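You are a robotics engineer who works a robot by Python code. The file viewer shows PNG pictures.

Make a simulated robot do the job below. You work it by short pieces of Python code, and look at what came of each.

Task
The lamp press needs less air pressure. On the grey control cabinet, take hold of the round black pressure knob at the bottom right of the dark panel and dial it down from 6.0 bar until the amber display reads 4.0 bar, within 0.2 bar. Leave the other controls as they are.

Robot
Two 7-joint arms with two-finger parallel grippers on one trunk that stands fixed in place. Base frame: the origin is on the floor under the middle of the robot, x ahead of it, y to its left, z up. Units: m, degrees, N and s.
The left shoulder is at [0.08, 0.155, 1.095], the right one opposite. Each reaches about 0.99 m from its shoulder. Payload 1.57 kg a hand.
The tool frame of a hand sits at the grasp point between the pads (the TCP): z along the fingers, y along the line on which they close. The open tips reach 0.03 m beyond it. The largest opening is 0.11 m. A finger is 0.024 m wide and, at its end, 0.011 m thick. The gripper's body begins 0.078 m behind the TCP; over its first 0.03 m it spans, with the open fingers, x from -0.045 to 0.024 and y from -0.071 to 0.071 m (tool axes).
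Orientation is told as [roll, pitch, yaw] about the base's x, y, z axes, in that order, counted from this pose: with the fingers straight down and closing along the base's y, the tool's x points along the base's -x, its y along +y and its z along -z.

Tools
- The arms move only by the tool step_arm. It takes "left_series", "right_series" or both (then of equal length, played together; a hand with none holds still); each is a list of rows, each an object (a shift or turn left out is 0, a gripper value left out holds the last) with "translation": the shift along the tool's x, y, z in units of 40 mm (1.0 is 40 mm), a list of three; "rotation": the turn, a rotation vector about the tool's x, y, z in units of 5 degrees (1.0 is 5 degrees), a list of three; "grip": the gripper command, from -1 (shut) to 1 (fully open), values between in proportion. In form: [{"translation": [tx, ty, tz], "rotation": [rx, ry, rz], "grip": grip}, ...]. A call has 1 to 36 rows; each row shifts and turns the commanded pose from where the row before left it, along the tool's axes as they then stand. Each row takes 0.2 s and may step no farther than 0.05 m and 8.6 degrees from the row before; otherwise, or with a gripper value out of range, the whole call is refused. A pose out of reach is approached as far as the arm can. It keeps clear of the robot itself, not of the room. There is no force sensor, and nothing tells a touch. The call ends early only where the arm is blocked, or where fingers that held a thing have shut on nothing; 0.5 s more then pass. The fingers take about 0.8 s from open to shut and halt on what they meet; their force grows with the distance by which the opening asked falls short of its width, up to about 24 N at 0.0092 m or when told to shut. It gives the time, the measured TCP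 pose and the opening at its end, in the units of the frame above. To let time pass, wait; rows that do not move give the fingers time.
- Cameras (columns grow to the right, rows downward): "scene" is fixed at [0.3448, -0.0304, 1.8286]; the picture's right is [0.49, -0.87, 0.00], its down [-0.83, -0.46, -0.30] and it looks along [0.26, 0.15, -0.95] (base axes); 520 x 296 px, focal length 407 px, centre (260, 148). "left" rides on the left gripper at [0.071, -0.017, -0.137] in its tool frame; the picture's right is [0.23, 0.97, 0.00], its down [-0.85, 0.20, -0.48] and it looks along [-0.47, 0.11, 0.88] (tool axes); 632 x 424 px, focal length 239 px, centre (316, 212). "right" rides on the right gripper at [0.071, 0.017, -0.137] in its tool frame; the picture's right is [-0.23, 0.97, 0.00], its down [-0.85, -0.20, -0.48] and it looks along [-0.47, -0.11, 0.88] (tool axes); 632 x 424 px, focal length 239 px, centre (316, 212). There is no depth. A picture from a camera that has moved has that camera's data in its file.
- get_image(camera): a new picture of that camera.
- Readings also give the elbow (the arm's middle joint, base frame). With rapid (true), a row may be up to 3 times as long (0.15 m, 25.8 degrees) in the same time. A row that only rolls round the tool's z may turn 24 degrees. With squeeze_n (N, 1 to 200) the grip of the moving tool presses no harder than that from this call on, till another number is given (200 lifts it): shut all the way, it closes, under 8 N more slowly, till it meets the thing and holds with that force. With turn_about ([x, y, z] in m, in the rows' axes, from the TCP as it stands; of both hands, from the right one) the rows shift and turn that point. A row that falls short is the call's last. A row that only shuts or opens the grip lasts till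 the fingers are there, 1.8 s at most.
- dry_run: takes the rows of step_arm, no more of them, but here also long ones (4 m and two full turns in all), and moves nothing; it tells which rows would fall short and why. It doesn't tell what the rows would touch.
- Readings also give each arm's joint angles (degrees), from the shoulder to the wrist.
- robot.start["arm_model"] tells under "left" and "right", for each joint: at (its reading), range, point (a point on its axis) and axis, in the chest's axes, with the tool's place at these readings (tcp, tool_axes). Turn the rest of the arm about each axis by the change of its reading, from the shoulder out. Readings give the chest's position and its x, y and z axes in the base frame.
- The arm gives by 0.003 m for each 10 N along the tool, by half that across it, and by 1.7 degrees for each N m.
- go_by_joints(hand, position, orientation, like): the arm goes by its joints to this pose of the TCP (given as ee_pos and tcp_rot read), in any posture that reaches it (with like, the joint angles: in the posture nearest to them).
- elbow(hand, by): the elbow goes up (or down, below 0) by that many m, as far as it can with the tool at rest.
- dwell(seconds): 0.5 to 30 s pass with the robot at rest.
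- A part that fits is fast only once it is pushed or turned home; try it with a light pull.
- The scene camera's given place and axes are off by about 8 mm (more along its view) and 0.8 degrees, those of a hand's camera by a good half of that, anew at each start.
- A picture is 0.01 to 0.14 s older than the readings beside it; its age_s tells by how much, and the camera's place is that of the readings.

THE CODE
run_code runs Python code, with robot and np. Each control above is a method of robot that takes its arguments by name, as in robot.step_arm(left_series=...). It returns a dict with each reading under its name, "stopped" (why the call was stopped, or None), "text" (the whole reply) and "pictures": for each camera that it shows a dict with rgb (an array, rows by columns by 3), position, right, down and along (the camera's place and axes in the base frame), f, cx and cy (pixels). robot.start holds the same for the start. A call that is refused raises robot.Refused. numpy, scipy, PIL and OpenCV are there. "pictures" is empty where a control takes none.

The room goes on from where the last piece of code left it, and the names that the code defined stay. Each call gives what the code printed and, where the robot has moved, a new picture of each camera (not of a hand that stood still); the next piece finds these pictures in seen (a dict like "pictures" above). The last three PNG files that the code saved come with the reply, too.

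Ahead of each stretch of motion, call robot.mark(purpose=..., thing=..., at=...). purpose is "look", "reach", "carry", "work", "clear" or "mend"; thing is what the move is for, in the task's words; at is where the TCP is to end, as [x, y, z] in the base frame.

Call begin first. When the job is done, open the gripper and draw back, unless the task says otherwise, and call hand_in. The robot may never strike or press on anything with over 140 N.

Request:
begin()

```text
The code runs in /workdir/runs/start0.
clock: 0.0
left_ee_pos: [0.5793, 0.2464, 1.2319]
left_tcp_rot: [-0.1, 0.1, 0.0]
left_finger_gap: 0.1101
left_joint angles: [1.9, 16.2, -2.1, 76.1, -8.6, 87.1, -3.5]
left_elbow: [0.2263, 0.2163, 1.4546]
right_ee_pos: [0.5002, -0.2173, 1.1992]
right_tcp_rot: [-0.1, 0.1, 0.1]
right_finger_gap: 0.1101
right_joint angles: [0.1, 4.3, -0.8, 97.6, -9.3, 78.0, 1.1]
right_elbow: [0.1468, -0.2171, 1.4783]
chest position: [0.0834, -0.0001, 1.0952]
chest axes: [[1.0, 0.0, -0.0028], [0.0, 1.0, -0.0001], [0.0028, 0.0001, 1.0]]
at 0 s; pictures: scene, right, left
```

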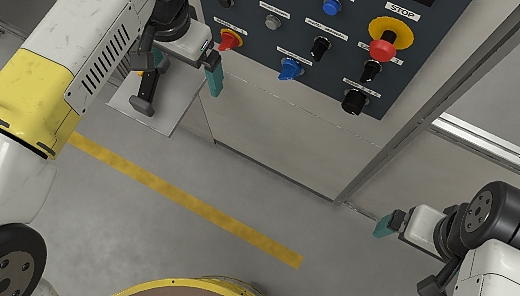

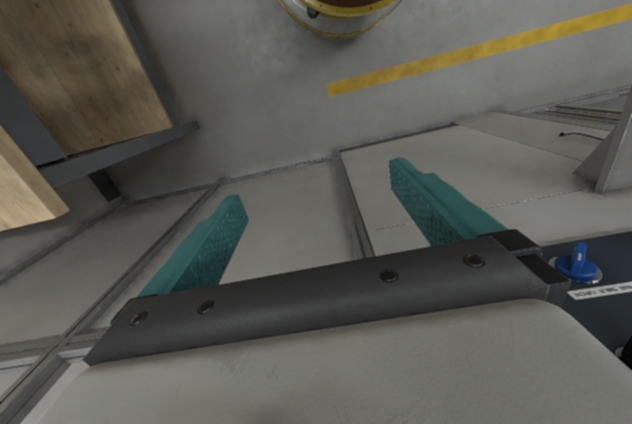

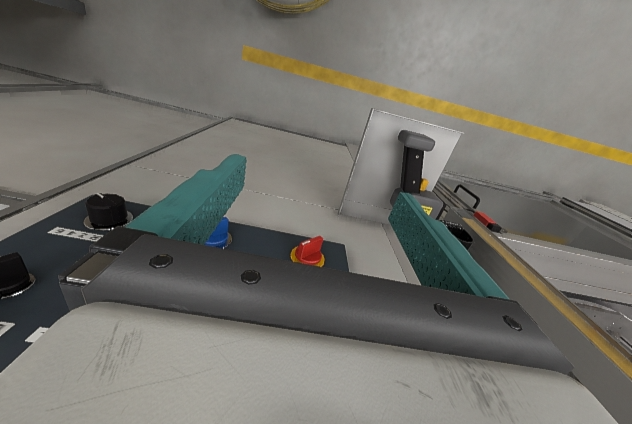

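```python
from PIL import Image
import json
s=robot.start
print(s.keys())
print(s['text'])
for k,p in s['pictures'].items():
    print(k,{a:(b if a!='rgb' else b.shape) for a,b in p.items()})
print(s['arm_model'])
def save(p,name,box=None,sc=3):
    im=Image.fromarray(np.asarray(p['rgb']).astype(np.uint8))
    if box: im=im.crop(box)
    im=im.resize((int(im.width*sc),int(im.height*sc)),Image.LANCZOS); im.save(name)
save(s['pictures']['scene'],'a.png',None,3)
save(s['pictures']['scene'],'b.png',(290,0,450,130),8)
save(s['pictures']['left'],'c.png',(0,150,200,350),5)
```

```text
dict_keys(['stopped', 'text', 'clock', 'left_ee_pos', 'left_tcp_rot', 'left_finger_gap', 'left_joint angles', 'left_elbow', 'right_ee_pos', 'right_tcp_rot', 'right_finger_gap', 'right_joint angles', 'right_elbow', 'chest position', 'chest axes', 'pictures', 'arm_model'])
clock: 0.0
left_ee_pos: [0.5793, 0.2464, 1.2319]
left_tcp_rot: [-0.1, 0.1, 0.0]
left_finger_gap: 0.1101
left_joint angles: [1.9, 16.2, -2.1, 76.1, -8.6, 87.1, -3.5]
left_elbow: [0.2263, 0.2163, 1.4546]
right_ee_pos: [0.5002, -0.2173, 1.1992]
right_tcp_rot: [-0.1, 0.1, 0.1]
right_finger_gap: 0.1101
right_joint angles: [0.1, 4.3, -0.8, 97.6, -9.3, 78.0, 1.1]
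right_elbow: [0.1468, -0.2171, 1.4783]
chest position: [0.0834, -0.0001, 1.0952]
chest axes: [[1.0, 0.0, -0.0028], [0.0, 1.0, -0.0001], [0.0028, 0.0001, 1.0]]
scene {'position': array([ 0.3448, -0.0304,  1.8286]), 'right': array([ 0.4861, -0.8739,  0.    ]), 'down': array([-0.8337, -0.4637, -0.2998]), 'along': array([ 0.262 ,  0.1457, -0.954 ]), 'f': 406.6, 'cx': 260.0, 'cy': 148.0, 'age_s': 0.078, 'rgb': (296, 520, 3)}
right {'position': array([ 0.4305, -0.2003,  1.336 ]), 'right': array([0.2261, 0.9741, 0.    ]), 'down': array([ 0.8562, -0.1988,  0.4769]), 'along': array([ 0.4646, -0.1078, -0.879 ]), 'f': 238.7, 'cx': 316.0, 'cy': 212.0, 'age_s': 0.033, 'rgb': (424, 632, 3)}
left {'position': array([0.506 , 0.2299, 1.3695]), 'right': array([-0.2264,  0.974 , -0.0019]), 'down': array([0.8549, 0.1996, 0.4789]), 'along': array([ 0.4669,  0.1068, -0.8778]), 'f': 238.7, 'cx': 316.0, 'cy': 212.0, 'age_s': 0.043, 'rgb': (424, 632, 3)}
{'left': {'at': [1.88, 16.16, -2.08, 76.07, -8.57, 87.07, -3.5], 'range': [[-129.0, 129.0], [-84.0, 118.0], [-147.0, 147.0], [2.0, 147.0], [-164.0, 164.0], [-115.0, 115.0], [-172.0, 172.0]], 'point': [[-0.0027, 0.1311, -0.1477], [-0.0031, 0.1549, 0.0004], [0.0293, 0.174, 0.1118], [0.1419, 0.2193, 0.3611], [0.2543, 0.232, 0.394], [0.4901, 0.2464, 0.383], [0.4904, 0.2464, 0.313]], 'axis': [[-0.0028, 0.1593, 0.9872], [-0.0323, 0.9867, -0.1593], [-0.2755, -0.162, -0.9475], [-0.0672, 0.9865, -0.1491], [-0.9971, -0.061, 0.0463], [-0.061, 0.9981, -0.0002], [-0.0048, -0.0001, 1.0]], 'slides': [False, False, False, False, False, False, False], 'tcp': [0.4912, 0.2464, 0.1401], 'tool_axes': [[-1.0, 0.0, -0.0048], [0.0, 1.0, 0.0001], [0.0048, 0.0001, -1.0]]}, 'right': {'at': [0.07, 4.31, -0.77, 97.64, -9.31, 77.96, 1.09], 'range': [[-129.0, 129.0], [-84.0,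 118.0], [-147.0, 147.0], [2.0, 147.0], [-164.0, 164.0], [-115.0, 115.0], [-172.0, 172.0]], 'point': [[-0.0027, -0.1311, -0.1477], [-0.0031, -0.1551, 0.0003], [0.0054, -0.1738, 0.1162], [0.0637, -0.2175, 0.3837], [0.1805, -0.2215, 0.3982], [0.412, -0.2172, 0.3499], [0.4123, -0.2172, 0.2799]], 'axis': [[0.0028, 0.1594, -0.9872], [0.0008, 0.9872, 0.1594], [0.0724, -0.159, 0.9846], [0.0143, 0.9873, 0.1584], [0.9788, 0.0185, -0.204], [-0.0189, 0.9998, -0.0001], [0.0047, 0.0, -1.0]], 'slides': [False, False, False, False, False, False, False], 'tcp': [0.4131, -0.2171, 0.1069], 'tool_axes': [[-1.0, 0.0, -0.0047], [0.0, 1.0, 0.0], [0.0047, 0.0, -1.0]]}}
at 0 s; pictures: a.png, b.png, c.png
```

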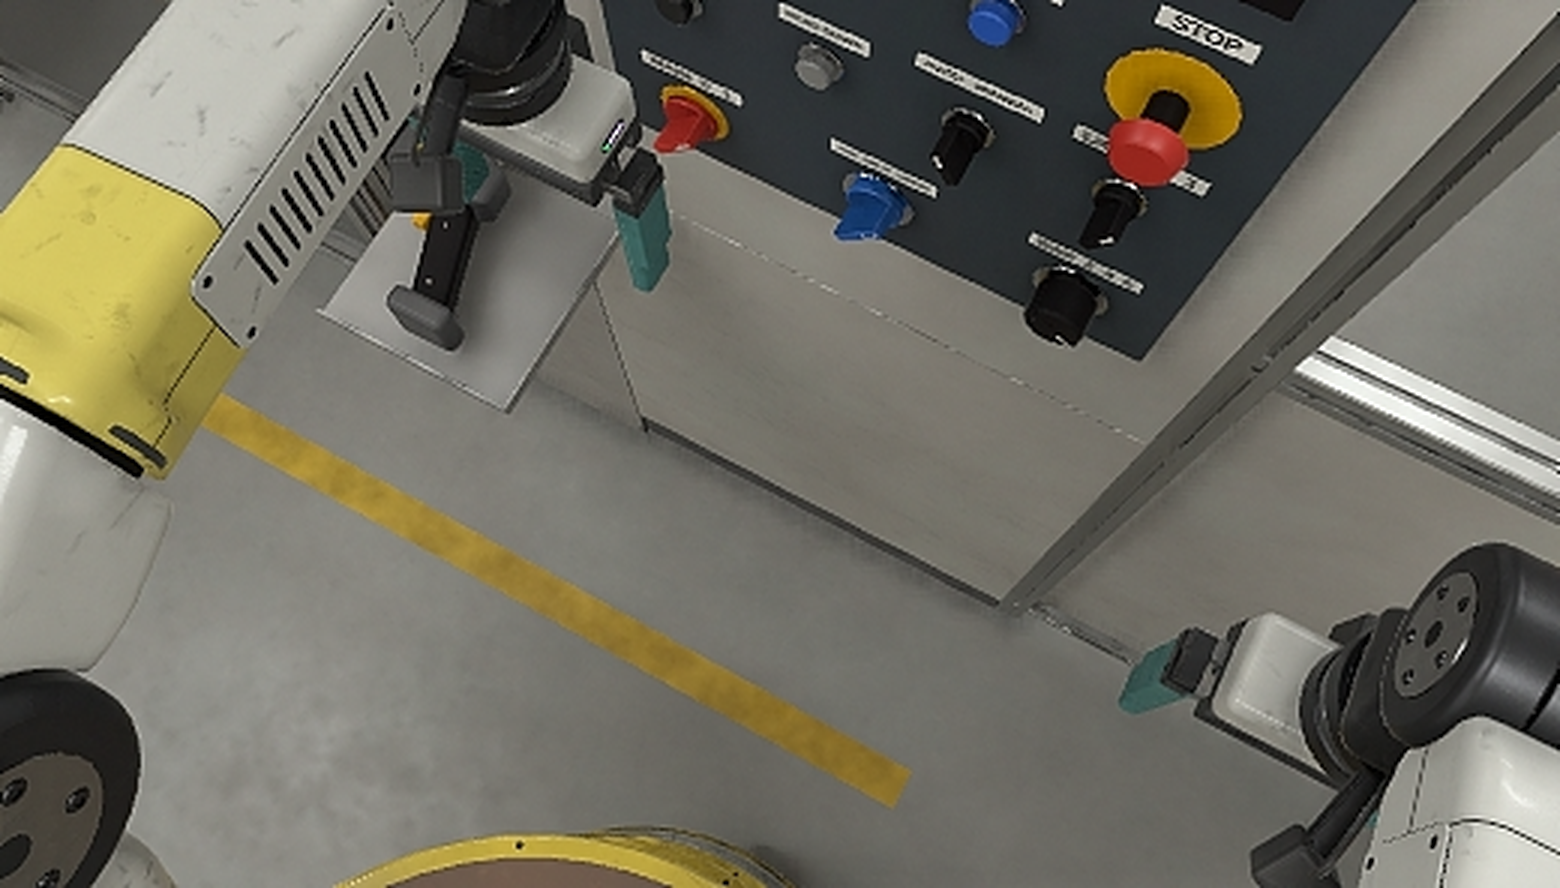

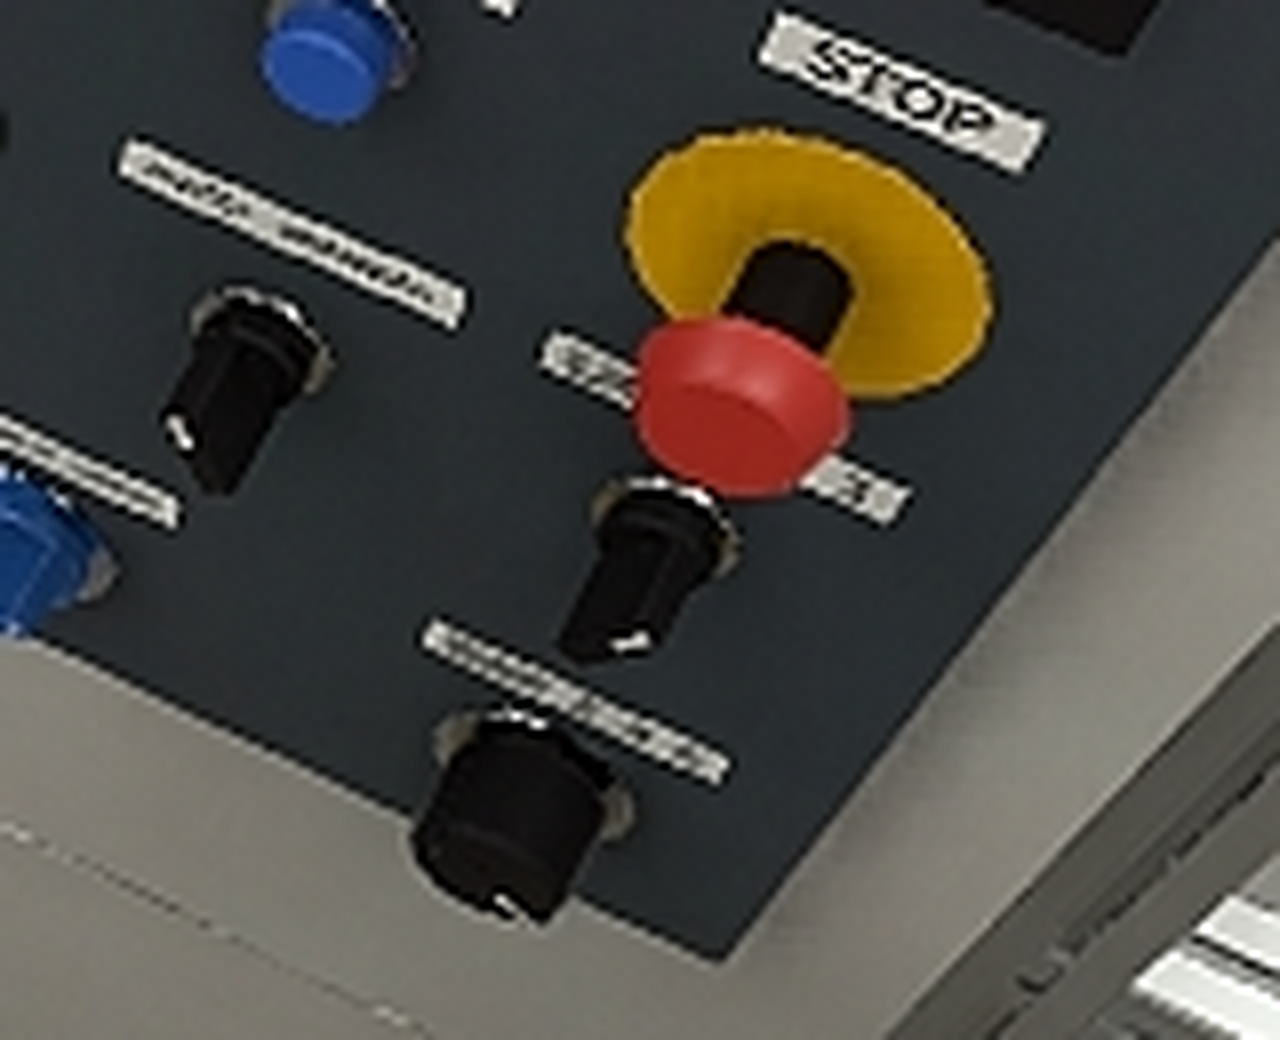

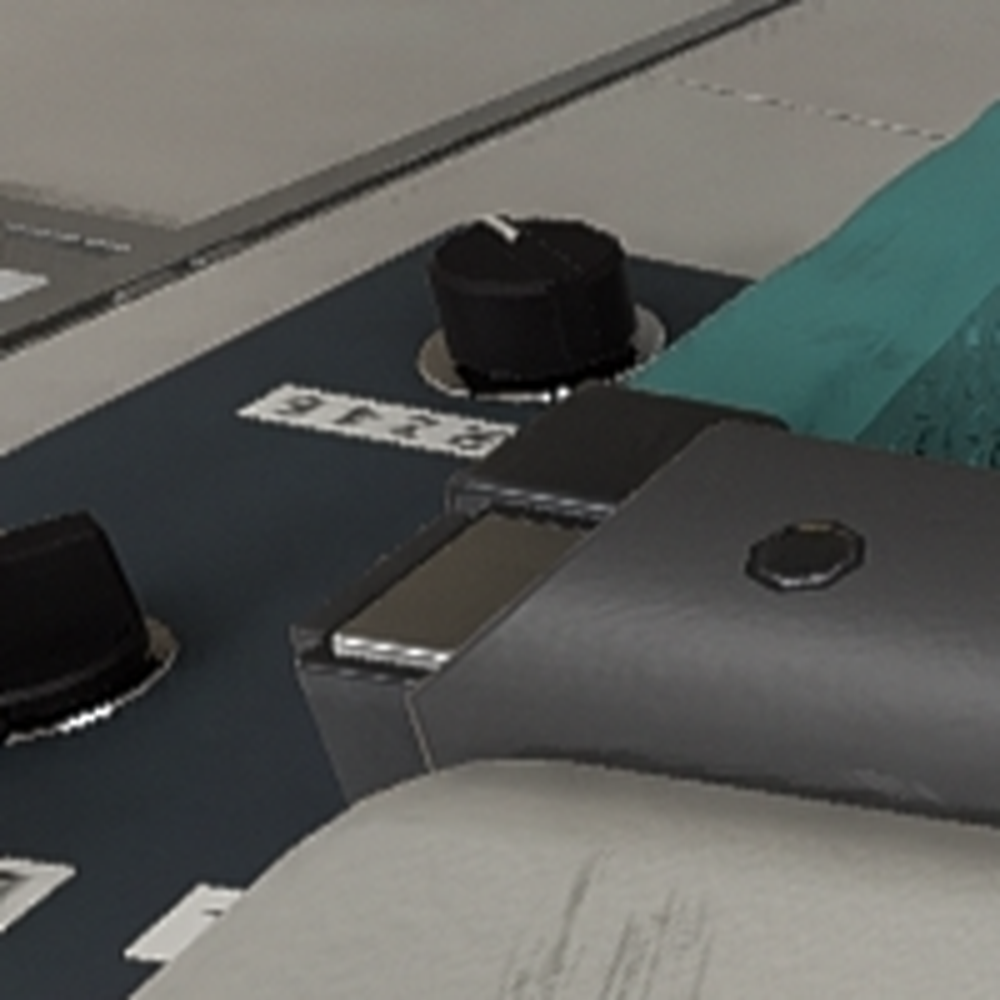

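```python
def ray(p,u,v):
    d=np.array(p['along'])+np.array(p['right'])*(u-p['cx'])/p['f']+np.array(p['down'])*(v-p['cy'])/p['f']
    return np.array(p['position']),d/np.linalg.norm(d)
def tri(*obs):
    A=np.zeros((3,3));b=np.zeros(3);rs=[]
    for p,u,v in obs:
        o,d=ray(p,u,v);M=np.eye(3)-np.outer(d,d);A+=M;b+=M@o;rs.append((o,M))
    x=np.linalg.solve(A,b)
    return x.round(4),[round(float(np.linalg.norm(M@(x-o))),4) for o,M in rs]
def proj(p,x):
    d=np.array(x)-p['position'];z=d@p['along']
    return np.array([p['cx']+p['f']*(d@p['right'])/z,p['cy']+p['f']*(d@p['down'])/z])
def hit(p,u,v,n,c):
    o,d=ray(p,u,v);n=np.array(n,float);return o+d*(c-o@n)/(d@n)
S,L,Rr=[s['pictures'][k] for k in('scene','left','right')]
print('knob face',tri((S,350,108.7),(L,105,201)))
print('knob base',tri((S,356.9,96.9),(L,108.2,219)))
print('mark',tri((S,353.5,113.3),(L,100.5,195.5)))
print('label corner top right',tri((S,381.6,95.3),(L,47,232.5)))
print('label corner bottom right',tri((S,380,98),(L,56.5,226.6)))
print('blue base',tri((S,293,66),(Rr,578,272)))
print('red base',tri((S,231.3,37.5),(L,308,259)))
for n,p,uv in(('S',S,(215,141)),('S',S,(333,202)),('L',L,(232,118)),('L',L,(347,145)),('R',Rr,(340,151)),('R',Rr,(454,123))):
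    print(n,hit(p,*uv,[0,0,1],0))
for uv in((72,132),(303,258)):print(hit(S,*uv,[0,0,1],0))
save(L,'a.png',None,2.5);save(Rr,'b.png',None,2.5)
```

```text
knob face (array([ 0.7202, -0.0325,  1.0605]), [0.0015, 0.0015])
knob base (array([ 0.7511, -0.0336,  1.0604]), [0.0016, 0.0016])
mark (array([ 0.7175, -0.0433,  1.0534]), [0.0011, 0.0011])
label corner top right (array([ 0.752 , -0.0736,  1.109 ]), [0.0018, 0.0018])
label corner bottom right (array([ 0.7523, -0.0742,  1.0954]), [0.0012, 0.0012])
blue base (array([0.7419, 0.1094, 1.0784]), [0.003, 0.003])
red base (array([0.7489, 0.2683, 1.0644]), [0.0078, 0.0078])
S [0.77370631 0.45217219 0.        ]
S [ 0.78372806 -0.16431603  0.        ]
L [ 0.77574639 -0.17432226  0.        ]
L [0.77319699 0.46967951 0.        ]
R [ 0.78894405 -0.14564645  0.        ]
R [0.77951268 0.46905813 0.        ]
[0.48074755 1.07198309 0.        ]
[ 0.50001453 -0.15788876  0.        ]
at 0 s; pictures: a.png, b.png
```

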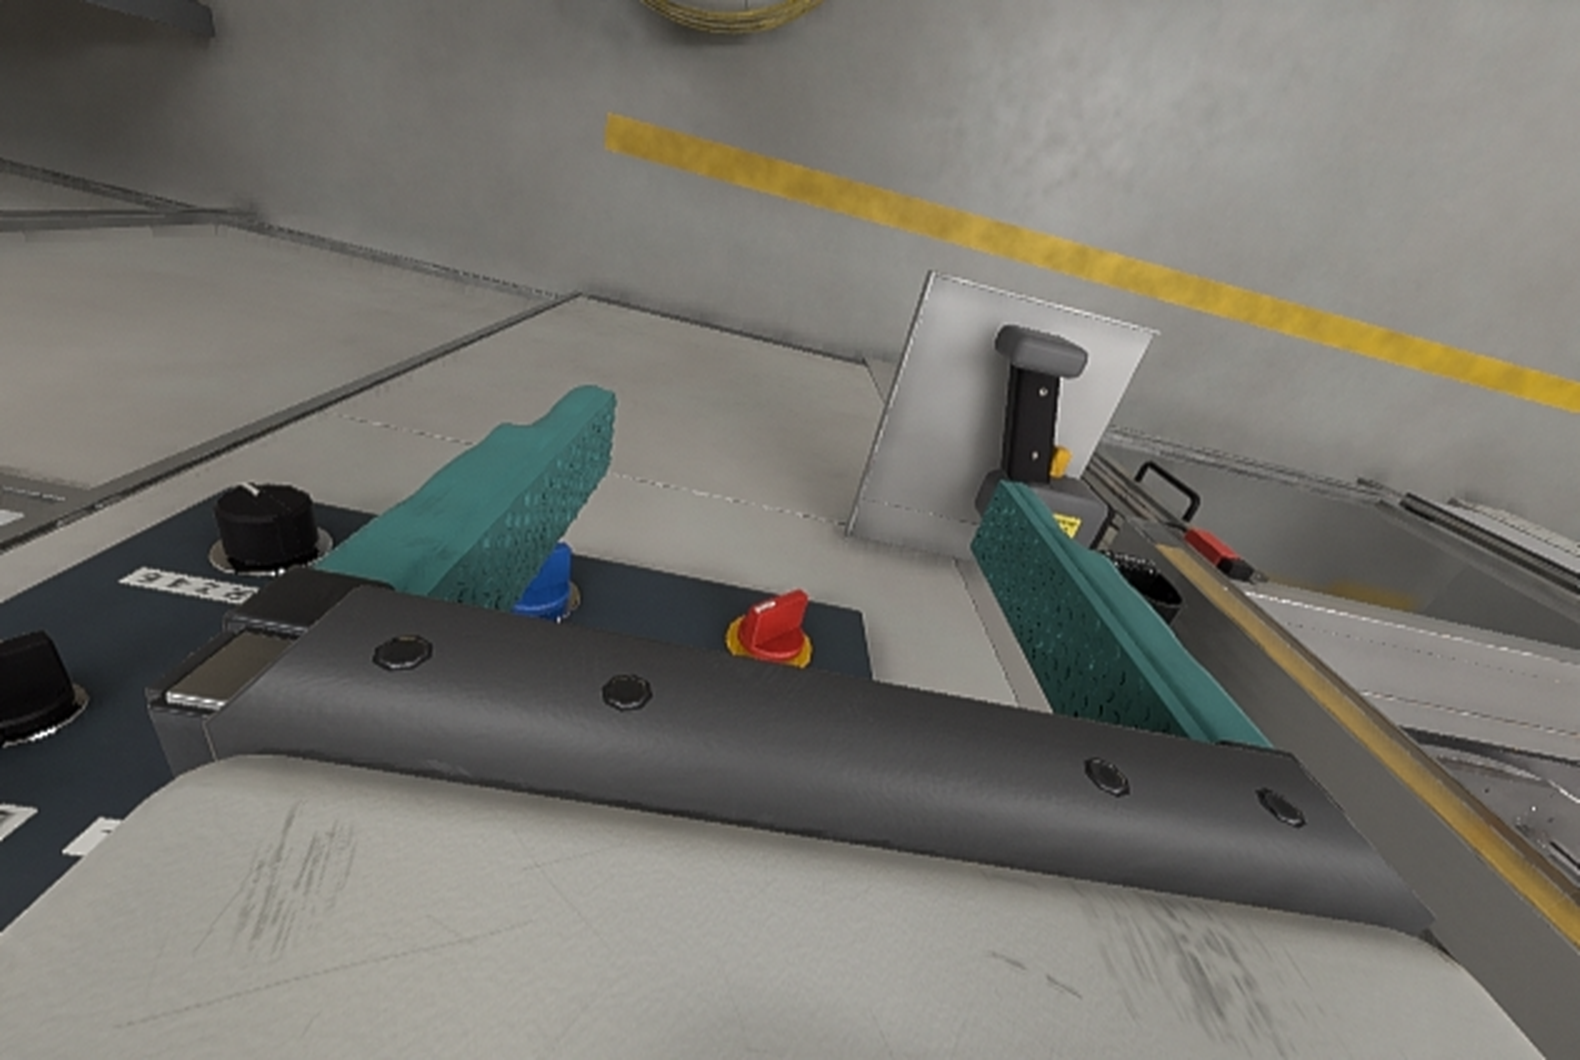

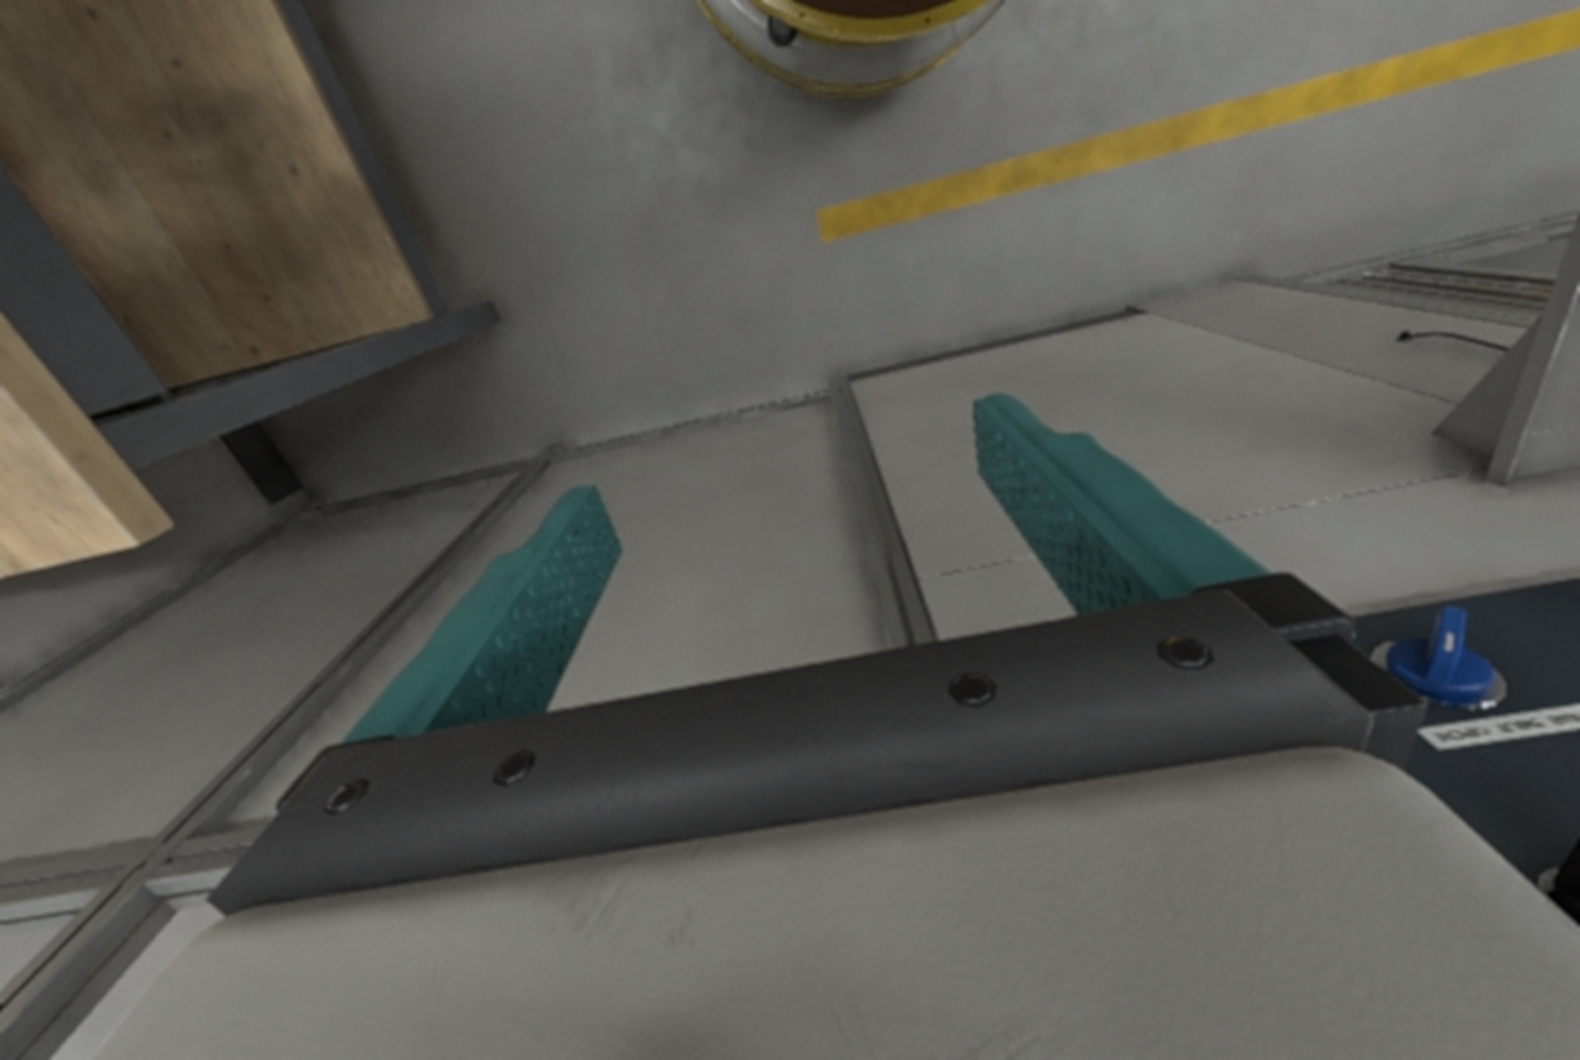

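```python
import cv2
def rect(p,x0,y0,y1,z0,z1,res=0.0005,name='r.png',grid=True):
    ys=np.arange(y1,y0,-res);zs=np.arange(z1,z0,-res)
    Y,Z=np.meshgrid(ys,zs);P=np.stack([np.full_like(Y,x0),Y,Z],-1)-p['position']
    z=P@p['along'];u=p['cx']+p['f']*(P@p['right'])/z-0.5;v=p['cy']+p['f']*(P@p['down'])/z-0.5
    u[z<=0]=-100
    im=cv2.remap(np.asarray(p['rgb']).astype(np.uint8),u.astype(np.float32),v.astype(np.float32),cv2.INTER_CUBIC)
    if grid:
        for y in np.arange(np.ceil(y0/.05)*.05,y1,.05):
            c=int((y1-y)/res);cv2.line(im,(c,0),(c,12),(0,255,0),1);cv2.putText(im,'%.2f'%y,(c+2,22),0,.4,(0,255,0))
        for zz in np.arange(np.ceil(z0/.05)*.05,z1,.05):
            r=int((z1-zz)/res);cv2.line(im,(0,r),(12,r),(0,255,0),1);cv2.putText(im,'%.2f'%zz,(14,r+4),0,.4,(0,255,0))
    Image.fromarray(im).save(name);return im
rect(S,0.751,-0.2,0.35,0.95,1.5,name='a.png')
rect(L,0.751,-0.2,0.35,0.95,1.5,name='b.png');
```

```text
at 0 s; pictures: a.png, b.png
```

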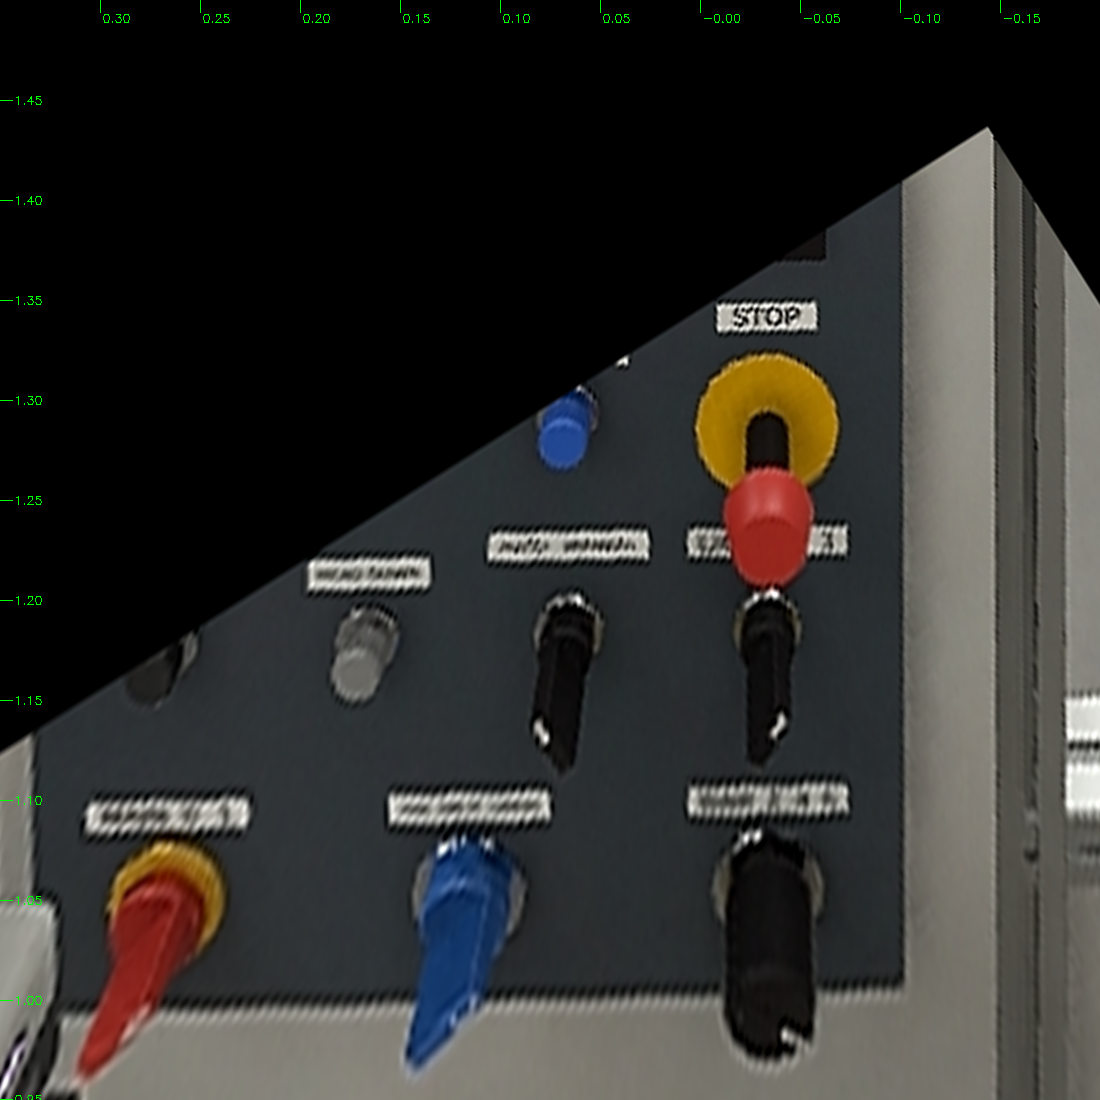

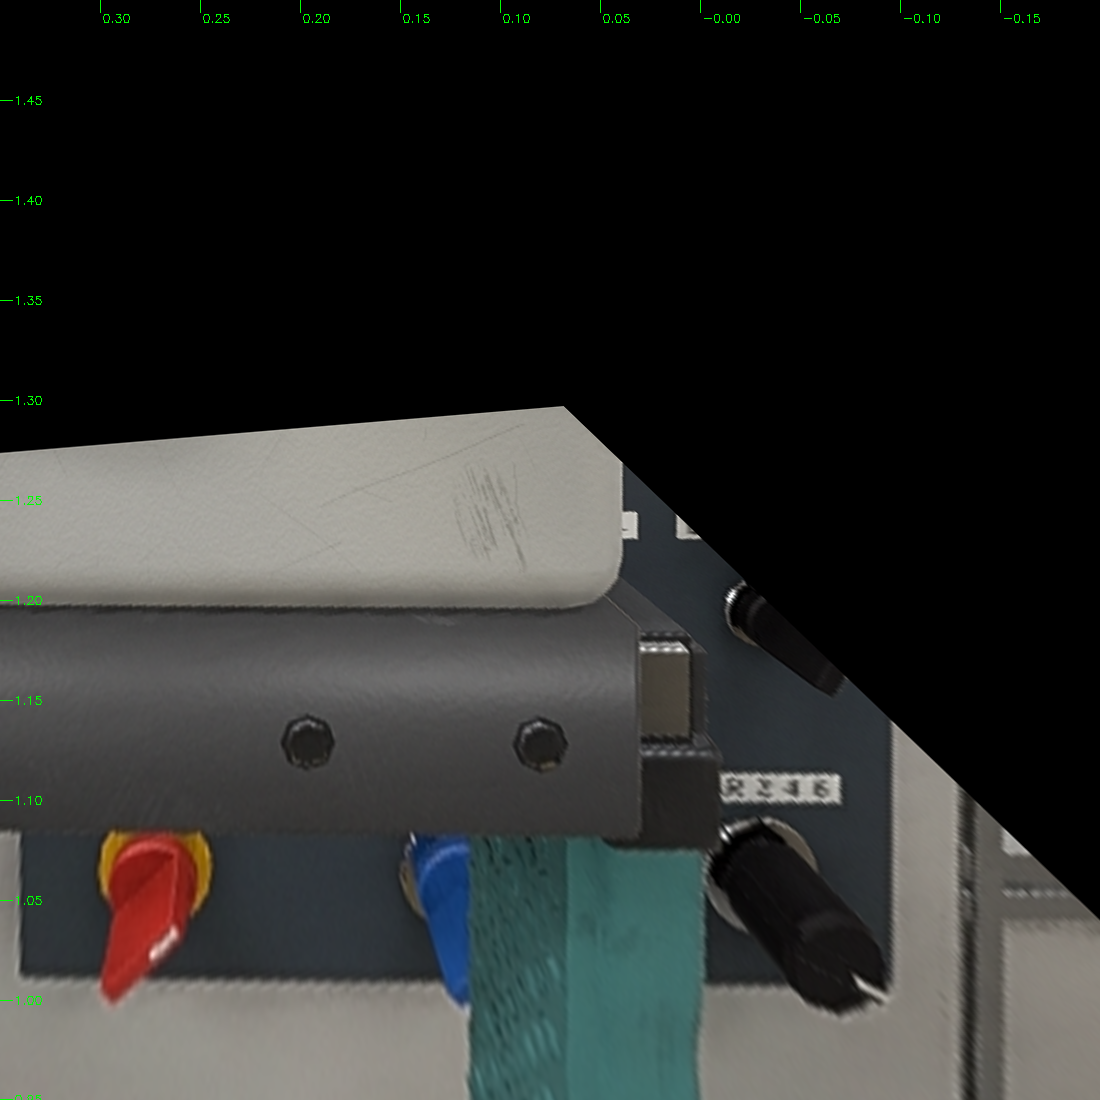

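```python
from scipy.spatial.transform import Rotation as Rot, Slerp
R0=np.diag([-1.,1,-1])
def Rof(rpy): return Rot.from_euler('xyz',rpy,degrees=True).as_matrix()@R0
def Rface(phi,yaw=0.): 
    B=np.array([[0,0,1.],[0,1,0],[-1,0,0]])
    return Rot.from_euler('z',yaw,degrees=True).as_matrix()@B@Rot.from_euler('z',phi,degrees=True).as_matrix()
Rs=Rof(s['right_tcp_rot']);ps=np.array(s['right_ee_pos'])
camT={k:Rs.T@Rr[k] for k in('right','down','along')};camT['position']=Rs.T@(Rr['position']-ps)
def camat(p,R): return dict(position=p+R@camT['position'],right=R@camT['right'],down=R@camT['down'],along=R@camT['along'],f=238.7,cx=316,cy=212)
poly=np.array([(128,298),(490,236),(565,300),(632,370),(632,424),(25,424),(83,360)],np.float32)
def vis(c,x):
    u,v=proj(c,x);ok=0<u<632 and 0<v<424 and cv2.pointPolygonTest(poly,(float(u),float(v)),False)<0
    return '(%4d,%4d)%s'%(u,v,'*' if ok else ' ')
D=[0.75,-0.02,1.39]
for phi in range(100,-130,-10):
    print(phi,[vis(camat(np.array([x,-0.033,1.06]),Rface(phi)),D) for x in(0.6,0.64,0.67,0.715)])
def rows(p0,Ra,poses,grips=None):
    out=[];p=np.array(p0,float);R=Ra
    for i,(q,Q) in enumerate(poses):
        r=dict(translation=(R.T@(q-p)/0.04).tolist(),rotation=(Rot.from_matrix(R.T@Q).as_rotvec(degrees=True)/5).tolist())
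        if grips is not None:r['grip']=float(grips[i])
        out.append(r);p=q;R=Q
    return out
def ease(n): 
    t=np.arange(1,n+1)/n;return t*t*(3-2*t)
def line(p0,Ra,p1,Rb,n):
    sl=Slerp([0,1],Rot.from_matrix([Ra,Rb]));return [(np.array(p0)+(np.array(p1)-np.array(p0))*t,sl(t).as_matrix()) for t in ease(n)]
pre=np.array([0.64,-0.033,1.061])
P=line(ps,Rs,pre,Rface(65),22)
P2=P+[(np.array([0.715,-0.033,1.061]),Rface(a)) for a in(65,20,-25,-70)]
print(robot.dry_run(right_series=rows(ps,Rs,P2))['text'])
```

```text
100 ['( 639,  -4) ', '( 701, -21) ', '( 766, -38) ', '( 917, -78) ']
90 ['( 625,  64)*', '( 677,  61) ', '( 729,  58) ', '( 842,  51) ']
80 ['( 603, 122)*', '( 646, 128) ', '( 687, 134) ', '( 773, 146) ']
70 ['( 577, 171)*', '( 612, 183)*', '( 645, 194) ', '( 710, 216) ']
60 ['( 548, 211)*', '( 576, 226)*', '( 602, 241)*', '( 653, 268) ']
50 ['( 518, 243)*', '( 541, 261)*', '( 561, 277)*', '( 600, 308)*']
40 ['( 487, 269) ', '( 505, 288) ', '( 521, 305) ', '( 550, 338) ']
30 ['( 456, 289) ', '( 470, 309) ', '( 482, 327) ', '( 504, 360) ']
20 ['( 425, 305) ', '( 435, 325) ', '( 444, 344) ', '( 460, 377) ']
10 ['( 394, 316) ', '( 401, 337) ', '( 407, 355) ', '( 418, 388) ']
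0 ['( 363, 323) ', '( 367, 344) ', '( 370, 363) ', '( 377, 396) ']
-10 ['( 332, 327) ', '( 333, 348) ', '( 334, 367) ', '( 337, 400) ']
-20 ['( 301, 327) ', '( 299, 349) ', '( 298, 367) ', '( 297, 400) ']
-30 ['( 270, 324) ', '( 266, 345) ', '( 262, 364) ', '( 256, 397) ']
-40 ['( 239, 317) ', '( 232, 338) ', '( 226, 356) ', '( 215, 390) ']
-50 ['( 207, 306) ', '( 197, 327) ', '( 189, 345) ', '( 173, 378) ']
-60 ['( 176, 291) ', '( 162, 311) ', '( 151, 329) ', '( 129, 362) ']
-70 ['( 145, 271)*', '( 127, 291)*', '( 111, 308)*', '(  82, 341)*']
-80 ['( 113, 246)*', '(  91, 264)*', '(  71, 281)*', '(  33, 312)*']
-90 ['(  83, 214)*', '(  55, 230)*', '(  29, 245)*', '( -20, 273) ']
-100 ['(  53, 175)*', '(  19, 187)*', '( -13, 199) ', '( -78, 222) ']
-110 ['(  27, 127)*', '( -15, 134) ', '( -56, 140) ', '(-142, 154) ']
-120 ['(   4,  69)*', '( -47,  67) ', '( -99,  65) ', '(-212,  61) ']
every row is in reach
at 0 s; pictures: scene
```

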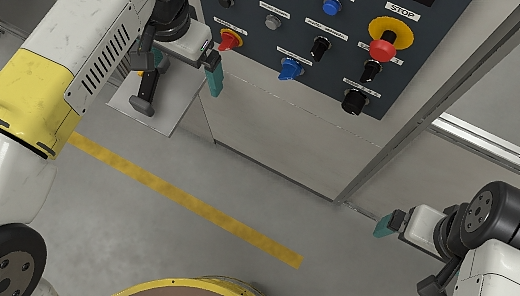

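```python
pre=np.array([0.63,-0.033,1.061])
n=20
P=line(ps,Rs,pre,Rface(58),n)
g=1+(0.3-1)*ease(n)
rw=rows(ps,Rs,P,g)
print(max(np.linalg.norm(r['rotation'])*5 for r in rw))
robot.mark(purpose='reach',thing='round black pressure knob',at=[0.715,-0.033,1.061])
r=robot.step_arm(right_series=rw)
print(r['text'])
A=robot.get_image(camera='right')['pictures']['right']
save(A,'a.png',None,2.5)
rect(A,0.751,-0.2,0.4,0.92,1.55,name='b.png');
```

```text
7.756057604240886
clock: 7.4
left_ee_pos: [0.578, 0.2477, 1.2303]
left_tcp_rot: [-0.2, 0.1, 0.0]
left_finger_gap: 0.1101
left_joint angles: [1.9, 16.2, -2.1, 76.0, -8.6, 87.1, -3.5]
left_elbow: [0.2263, 0.2163, 1.4546]
right_ee_pos: [0.6277, -0.0331, 1.0623]
right_tcp_rot: [90.0, -32.1, -90.0]
right_finger_gap: 0.0706
right_joint angles: [-59.3, 46.7, -43.9, 140.3, 22.9, -75.3, 75.5]
right_elbow: [0.256, 0.0489, 1.3796]
right joints allow a turn about the tool's z of: [230.0, -30.0]
chest position: [0.0828, 0.001, 1.094]
chest axes: [[1.0, 0.0, -0.003], [0.0, 1.0, -0.0008], [0.003, 0.0008, 1.0]]
at 7 s; pictures: scene, right, a.png, b.png
```

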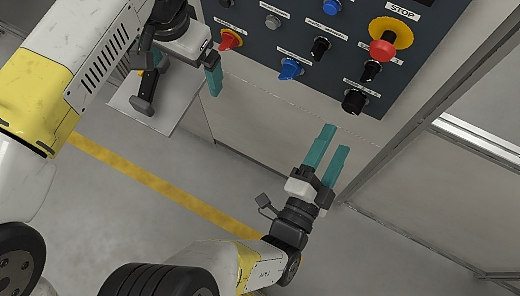

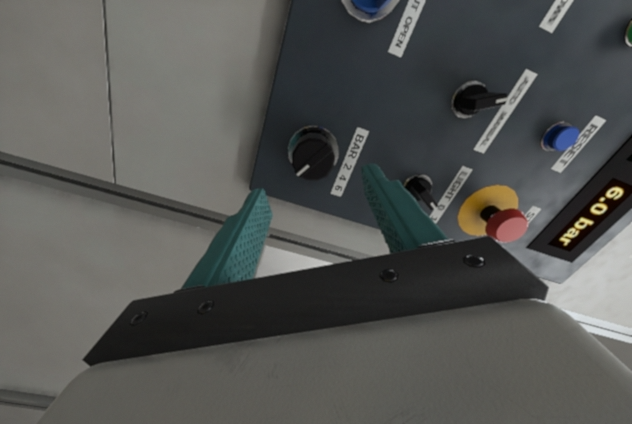

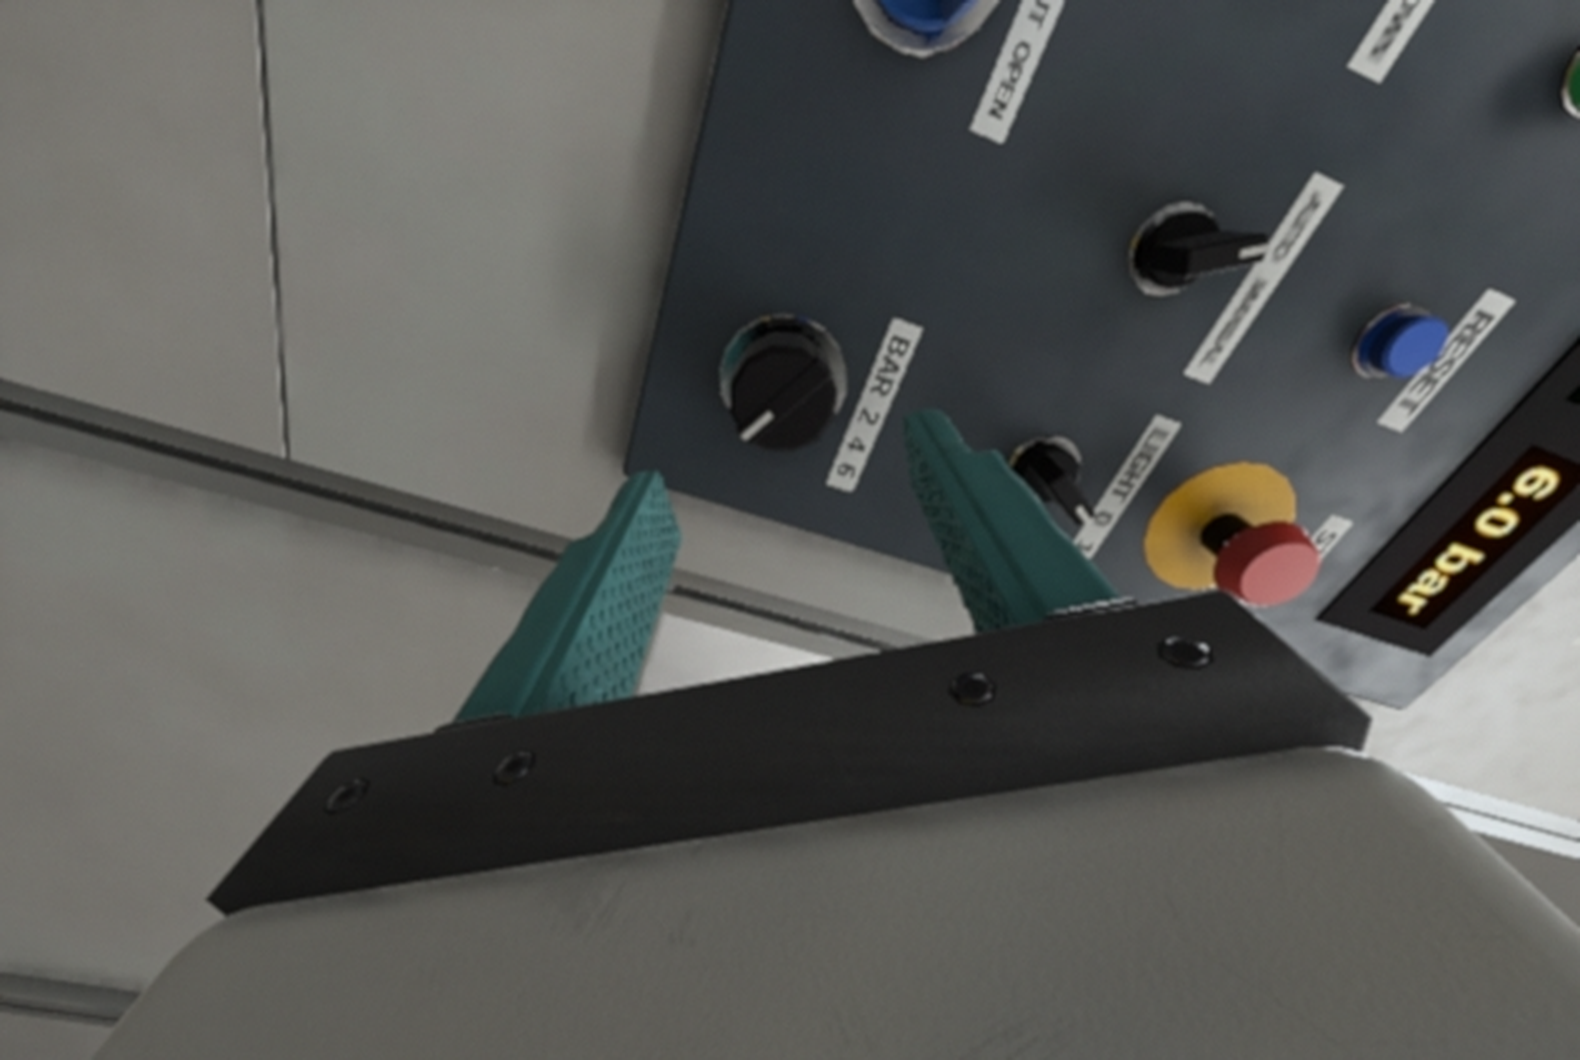

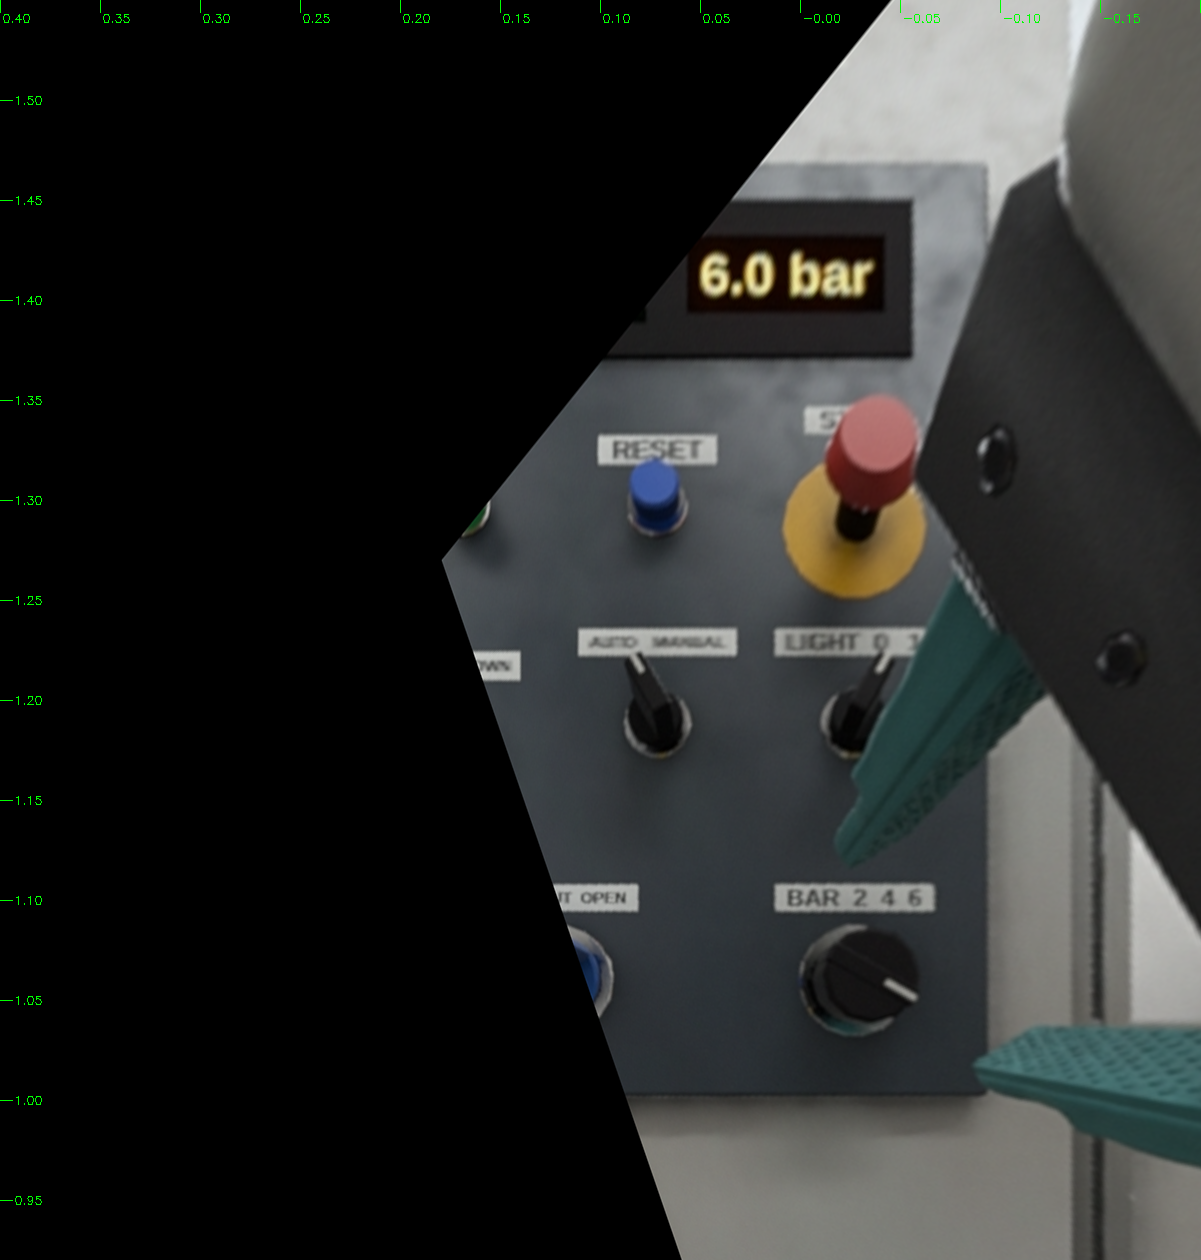

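```python
S2=seen['scene']
pc=np.array(r['right_ee_pos']);Rc=Rof(r['right_tcp_rot'])
print(Rc.round(3),Rface(58).round(3))
def zoom(p,box,sc,name,pts=()):
    im=np.array(Image.fromarray(np.asarray(p['rgb']).astype(np.uint8)).crop(box).resize(((box[2]-box[0])*sc,(box[3]-box[1])*sc),Image.BICUBIC))
    for u in range((box[0]//10+1)*10,box[2],10):
        c=(u-box[0])*sc;cv2.line(im,(c,0),(c,10),(255,0,255),1);cv2.putText(im,str(u),(c+2,20),0,.4,(255,0,255))
    for v in range((box[1]//10+1)*10,box[3],10):
        c=(v-box[1])*sc;cv2.line(im,(0,c),(10,c),(255,0,255),1);cv2.putText(im,str(v),(12,c+4),0,.4,(255,0,255))
    for x in pts:
        u,v=proj(p,x);cv2.circle(im,(int((u-box[0])*sc),int((v-box[1])*sc)),3,(255,0,0),-1)
    Image.fromarray(im).save(name)
def tips(p,R,gap): return [p+R@np.array([x,sy*(gap/2+t),0.03]) for x in(-.012,.012) for sy in(-1,1) for t in(0,)]
T=tips(pc,Rc,0.0706)
zoom(A,(220,110,420,270),7,'a.png',T)
zoom(S2,(290,75,390,195),10,'b.png',T)
for a in (-130,):
    PP=[(np.array([0.715,-0.029,1.061]),Rface(x)) for x in np.linspace(58,58+a,14)]
    print(robot.dry_run(right_series=rows(pre,Rface(58),PP))['text'])
for phi in range(70,-110,-5):
    print(phi,[vis(camat(np.array([x,-0.028,1.06]),Rface(phi)),[0.751,y,1.412]) for x in(0.63,0.715) for y in (0.05,0.013)])
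```

```text
[[-0.     0.     1.   ]
 [ 0.847  0.531  0.   ]
 [-0.531  0.847 -0.   ]] [[ 0.     0.     1.   ]
 [ 0.848  0.53   0.   ]
 [-0.53   0.848  0.   ]]
every row is in reach
70 ['( 665, 122) ', '( 637, 157) ', '( 819, 140) ', '( 766, 188) ']
65 ['( 646, 153) ', '( 619, 184)*', '( 780, 181) ', '( 731, 221) ']
60 ['( 627, 180)*', '( 600, 207)*', '( 744, 216) ', '( 699, 250) ']
55 ['( 608, 204)*', '( 582, 228)*', '( 710, 247) ', '( 668, 275) ']
50 ['( 589, 226)*', '( 563, 247)*', '( 678, 273) ', '( 638, 297) ']
45 ['( 570, 245)*', '( 544, 263)*', '( 648, 295) ', '( 610, 315)*']
40 ['( 551, 262)*', '( 526, 278) ', '( 619, 314)*', '( 584, 332) ']
35 ['( 532, 277) ', '( 507, 291) ', '( 591, 331) ', '( 558, 346) ']
30 ['( 513, 290) ', '( 489, 302) ', '( 565, 345) ', '( 533, 358) ']
25 ['( 494, 302) ', '( 471, 312) ', '( 540, 358) ', '( 509, 368) ']
20 ['( 476, 312) ', '( 453, 321) ', '( 515, 368) ', '( 486, 377) ']
15 ['( 458, 321) ', '( 436, 328) ', '( 492, 377) ', '( 463, 384) ']
10 ['( 440, 329) ', '( 418, 334) ', '( 469, 385) ', '( 441, 391) ']
5 ['( 422, 335) ', '( 400, 339) ', '( 446, 392) ', '( 419, 396) ']
0 ['( 404, 341) ', '( 383, 344) ', '( 424, 397) ', '( 398, 400) ']
-5 ['( 387, 345) ', '( 366, 347) ', '( 402, 402) ', '( 377, 403) ']
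-10 ['( 369, 348) ', '( 349, 349) ', '( 381, 405) ', '( 356, 406) ']
-15 ['( 352, 351) ', '( 331, 350) ', '( 360, 407) ', '( 335, 407) ']
-20 ['( 335, 352) ', '( 314, 351) ', '( 339, 409) ', '( 314, 407) ']
-25 ['( 317, 353) ', '( 297, 350) ', '( 318, 409) ', '( 293, 407) ']
-30 ['( 300, 353) ', '( 280, 349) ', '( 297, 409) ', '( 272, 406) ']
-35 ['( 282, 351) ', '( 263, 347) ', '( 276, 408) ', '( 251, 404) ']
-40 ['( 265, 349) ', '( 245, 344) ', '( 255, 406) ', '( 230, 400) ']
-45 ['( 248, 346) ', '( 228, 339) ', '( 233, 403) ', '( 209, 396) ']
-50 ['( 230, 342) ', '( 210, 334) ', '( 211, 399) ', '( 187, 391) ']
-55 ['( 212, 337) ', '( 193, 328) ', '( 189, 394) ', '( 164, 385) ']
-60 ['( 194, 331) ', '( 175, 321) ', '( 167, 388) ', '( 142, 377) ']
-65 ['( 176, 324) ', '( 157, 312) ', '( 144, 380) ', '( 118, 368) ']
-70 ['( 158, 315) ', '( 139, 302) ', '( 120, 372) ', '(  94, 358) ']
-75 ['( 140, 305) ', '( 120, 290)*', '(  96, 362) ', '(  69, 346)*']
-80 ['( 121, 294)*', '( 102, 277)*', '(  70, 350)*', '(  43, 332)*']
-85 ['( 102, 281)*', '(  83, 263)*', '(  44, 336)*', '(  15, 315)*']
-90 ['(  83, 267)*', '(  64, 246)*', '(  16, 320)*', '( -12, 296) ']
-95 ['(  64, 250)*', '(  45, 227)*', '( -11, 301) ', '( -42, 275) ']
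-100 ['(  44, 232)*', '(  26, 206)*', '( -42, 280) ', '( -73, 249) ']
-105 ['(  25, 211)*', '(   7, 182)*', '( -74, 255) ', '(-107, 220) ']
at 7 s; pictures: scene, a.png, b.png
```

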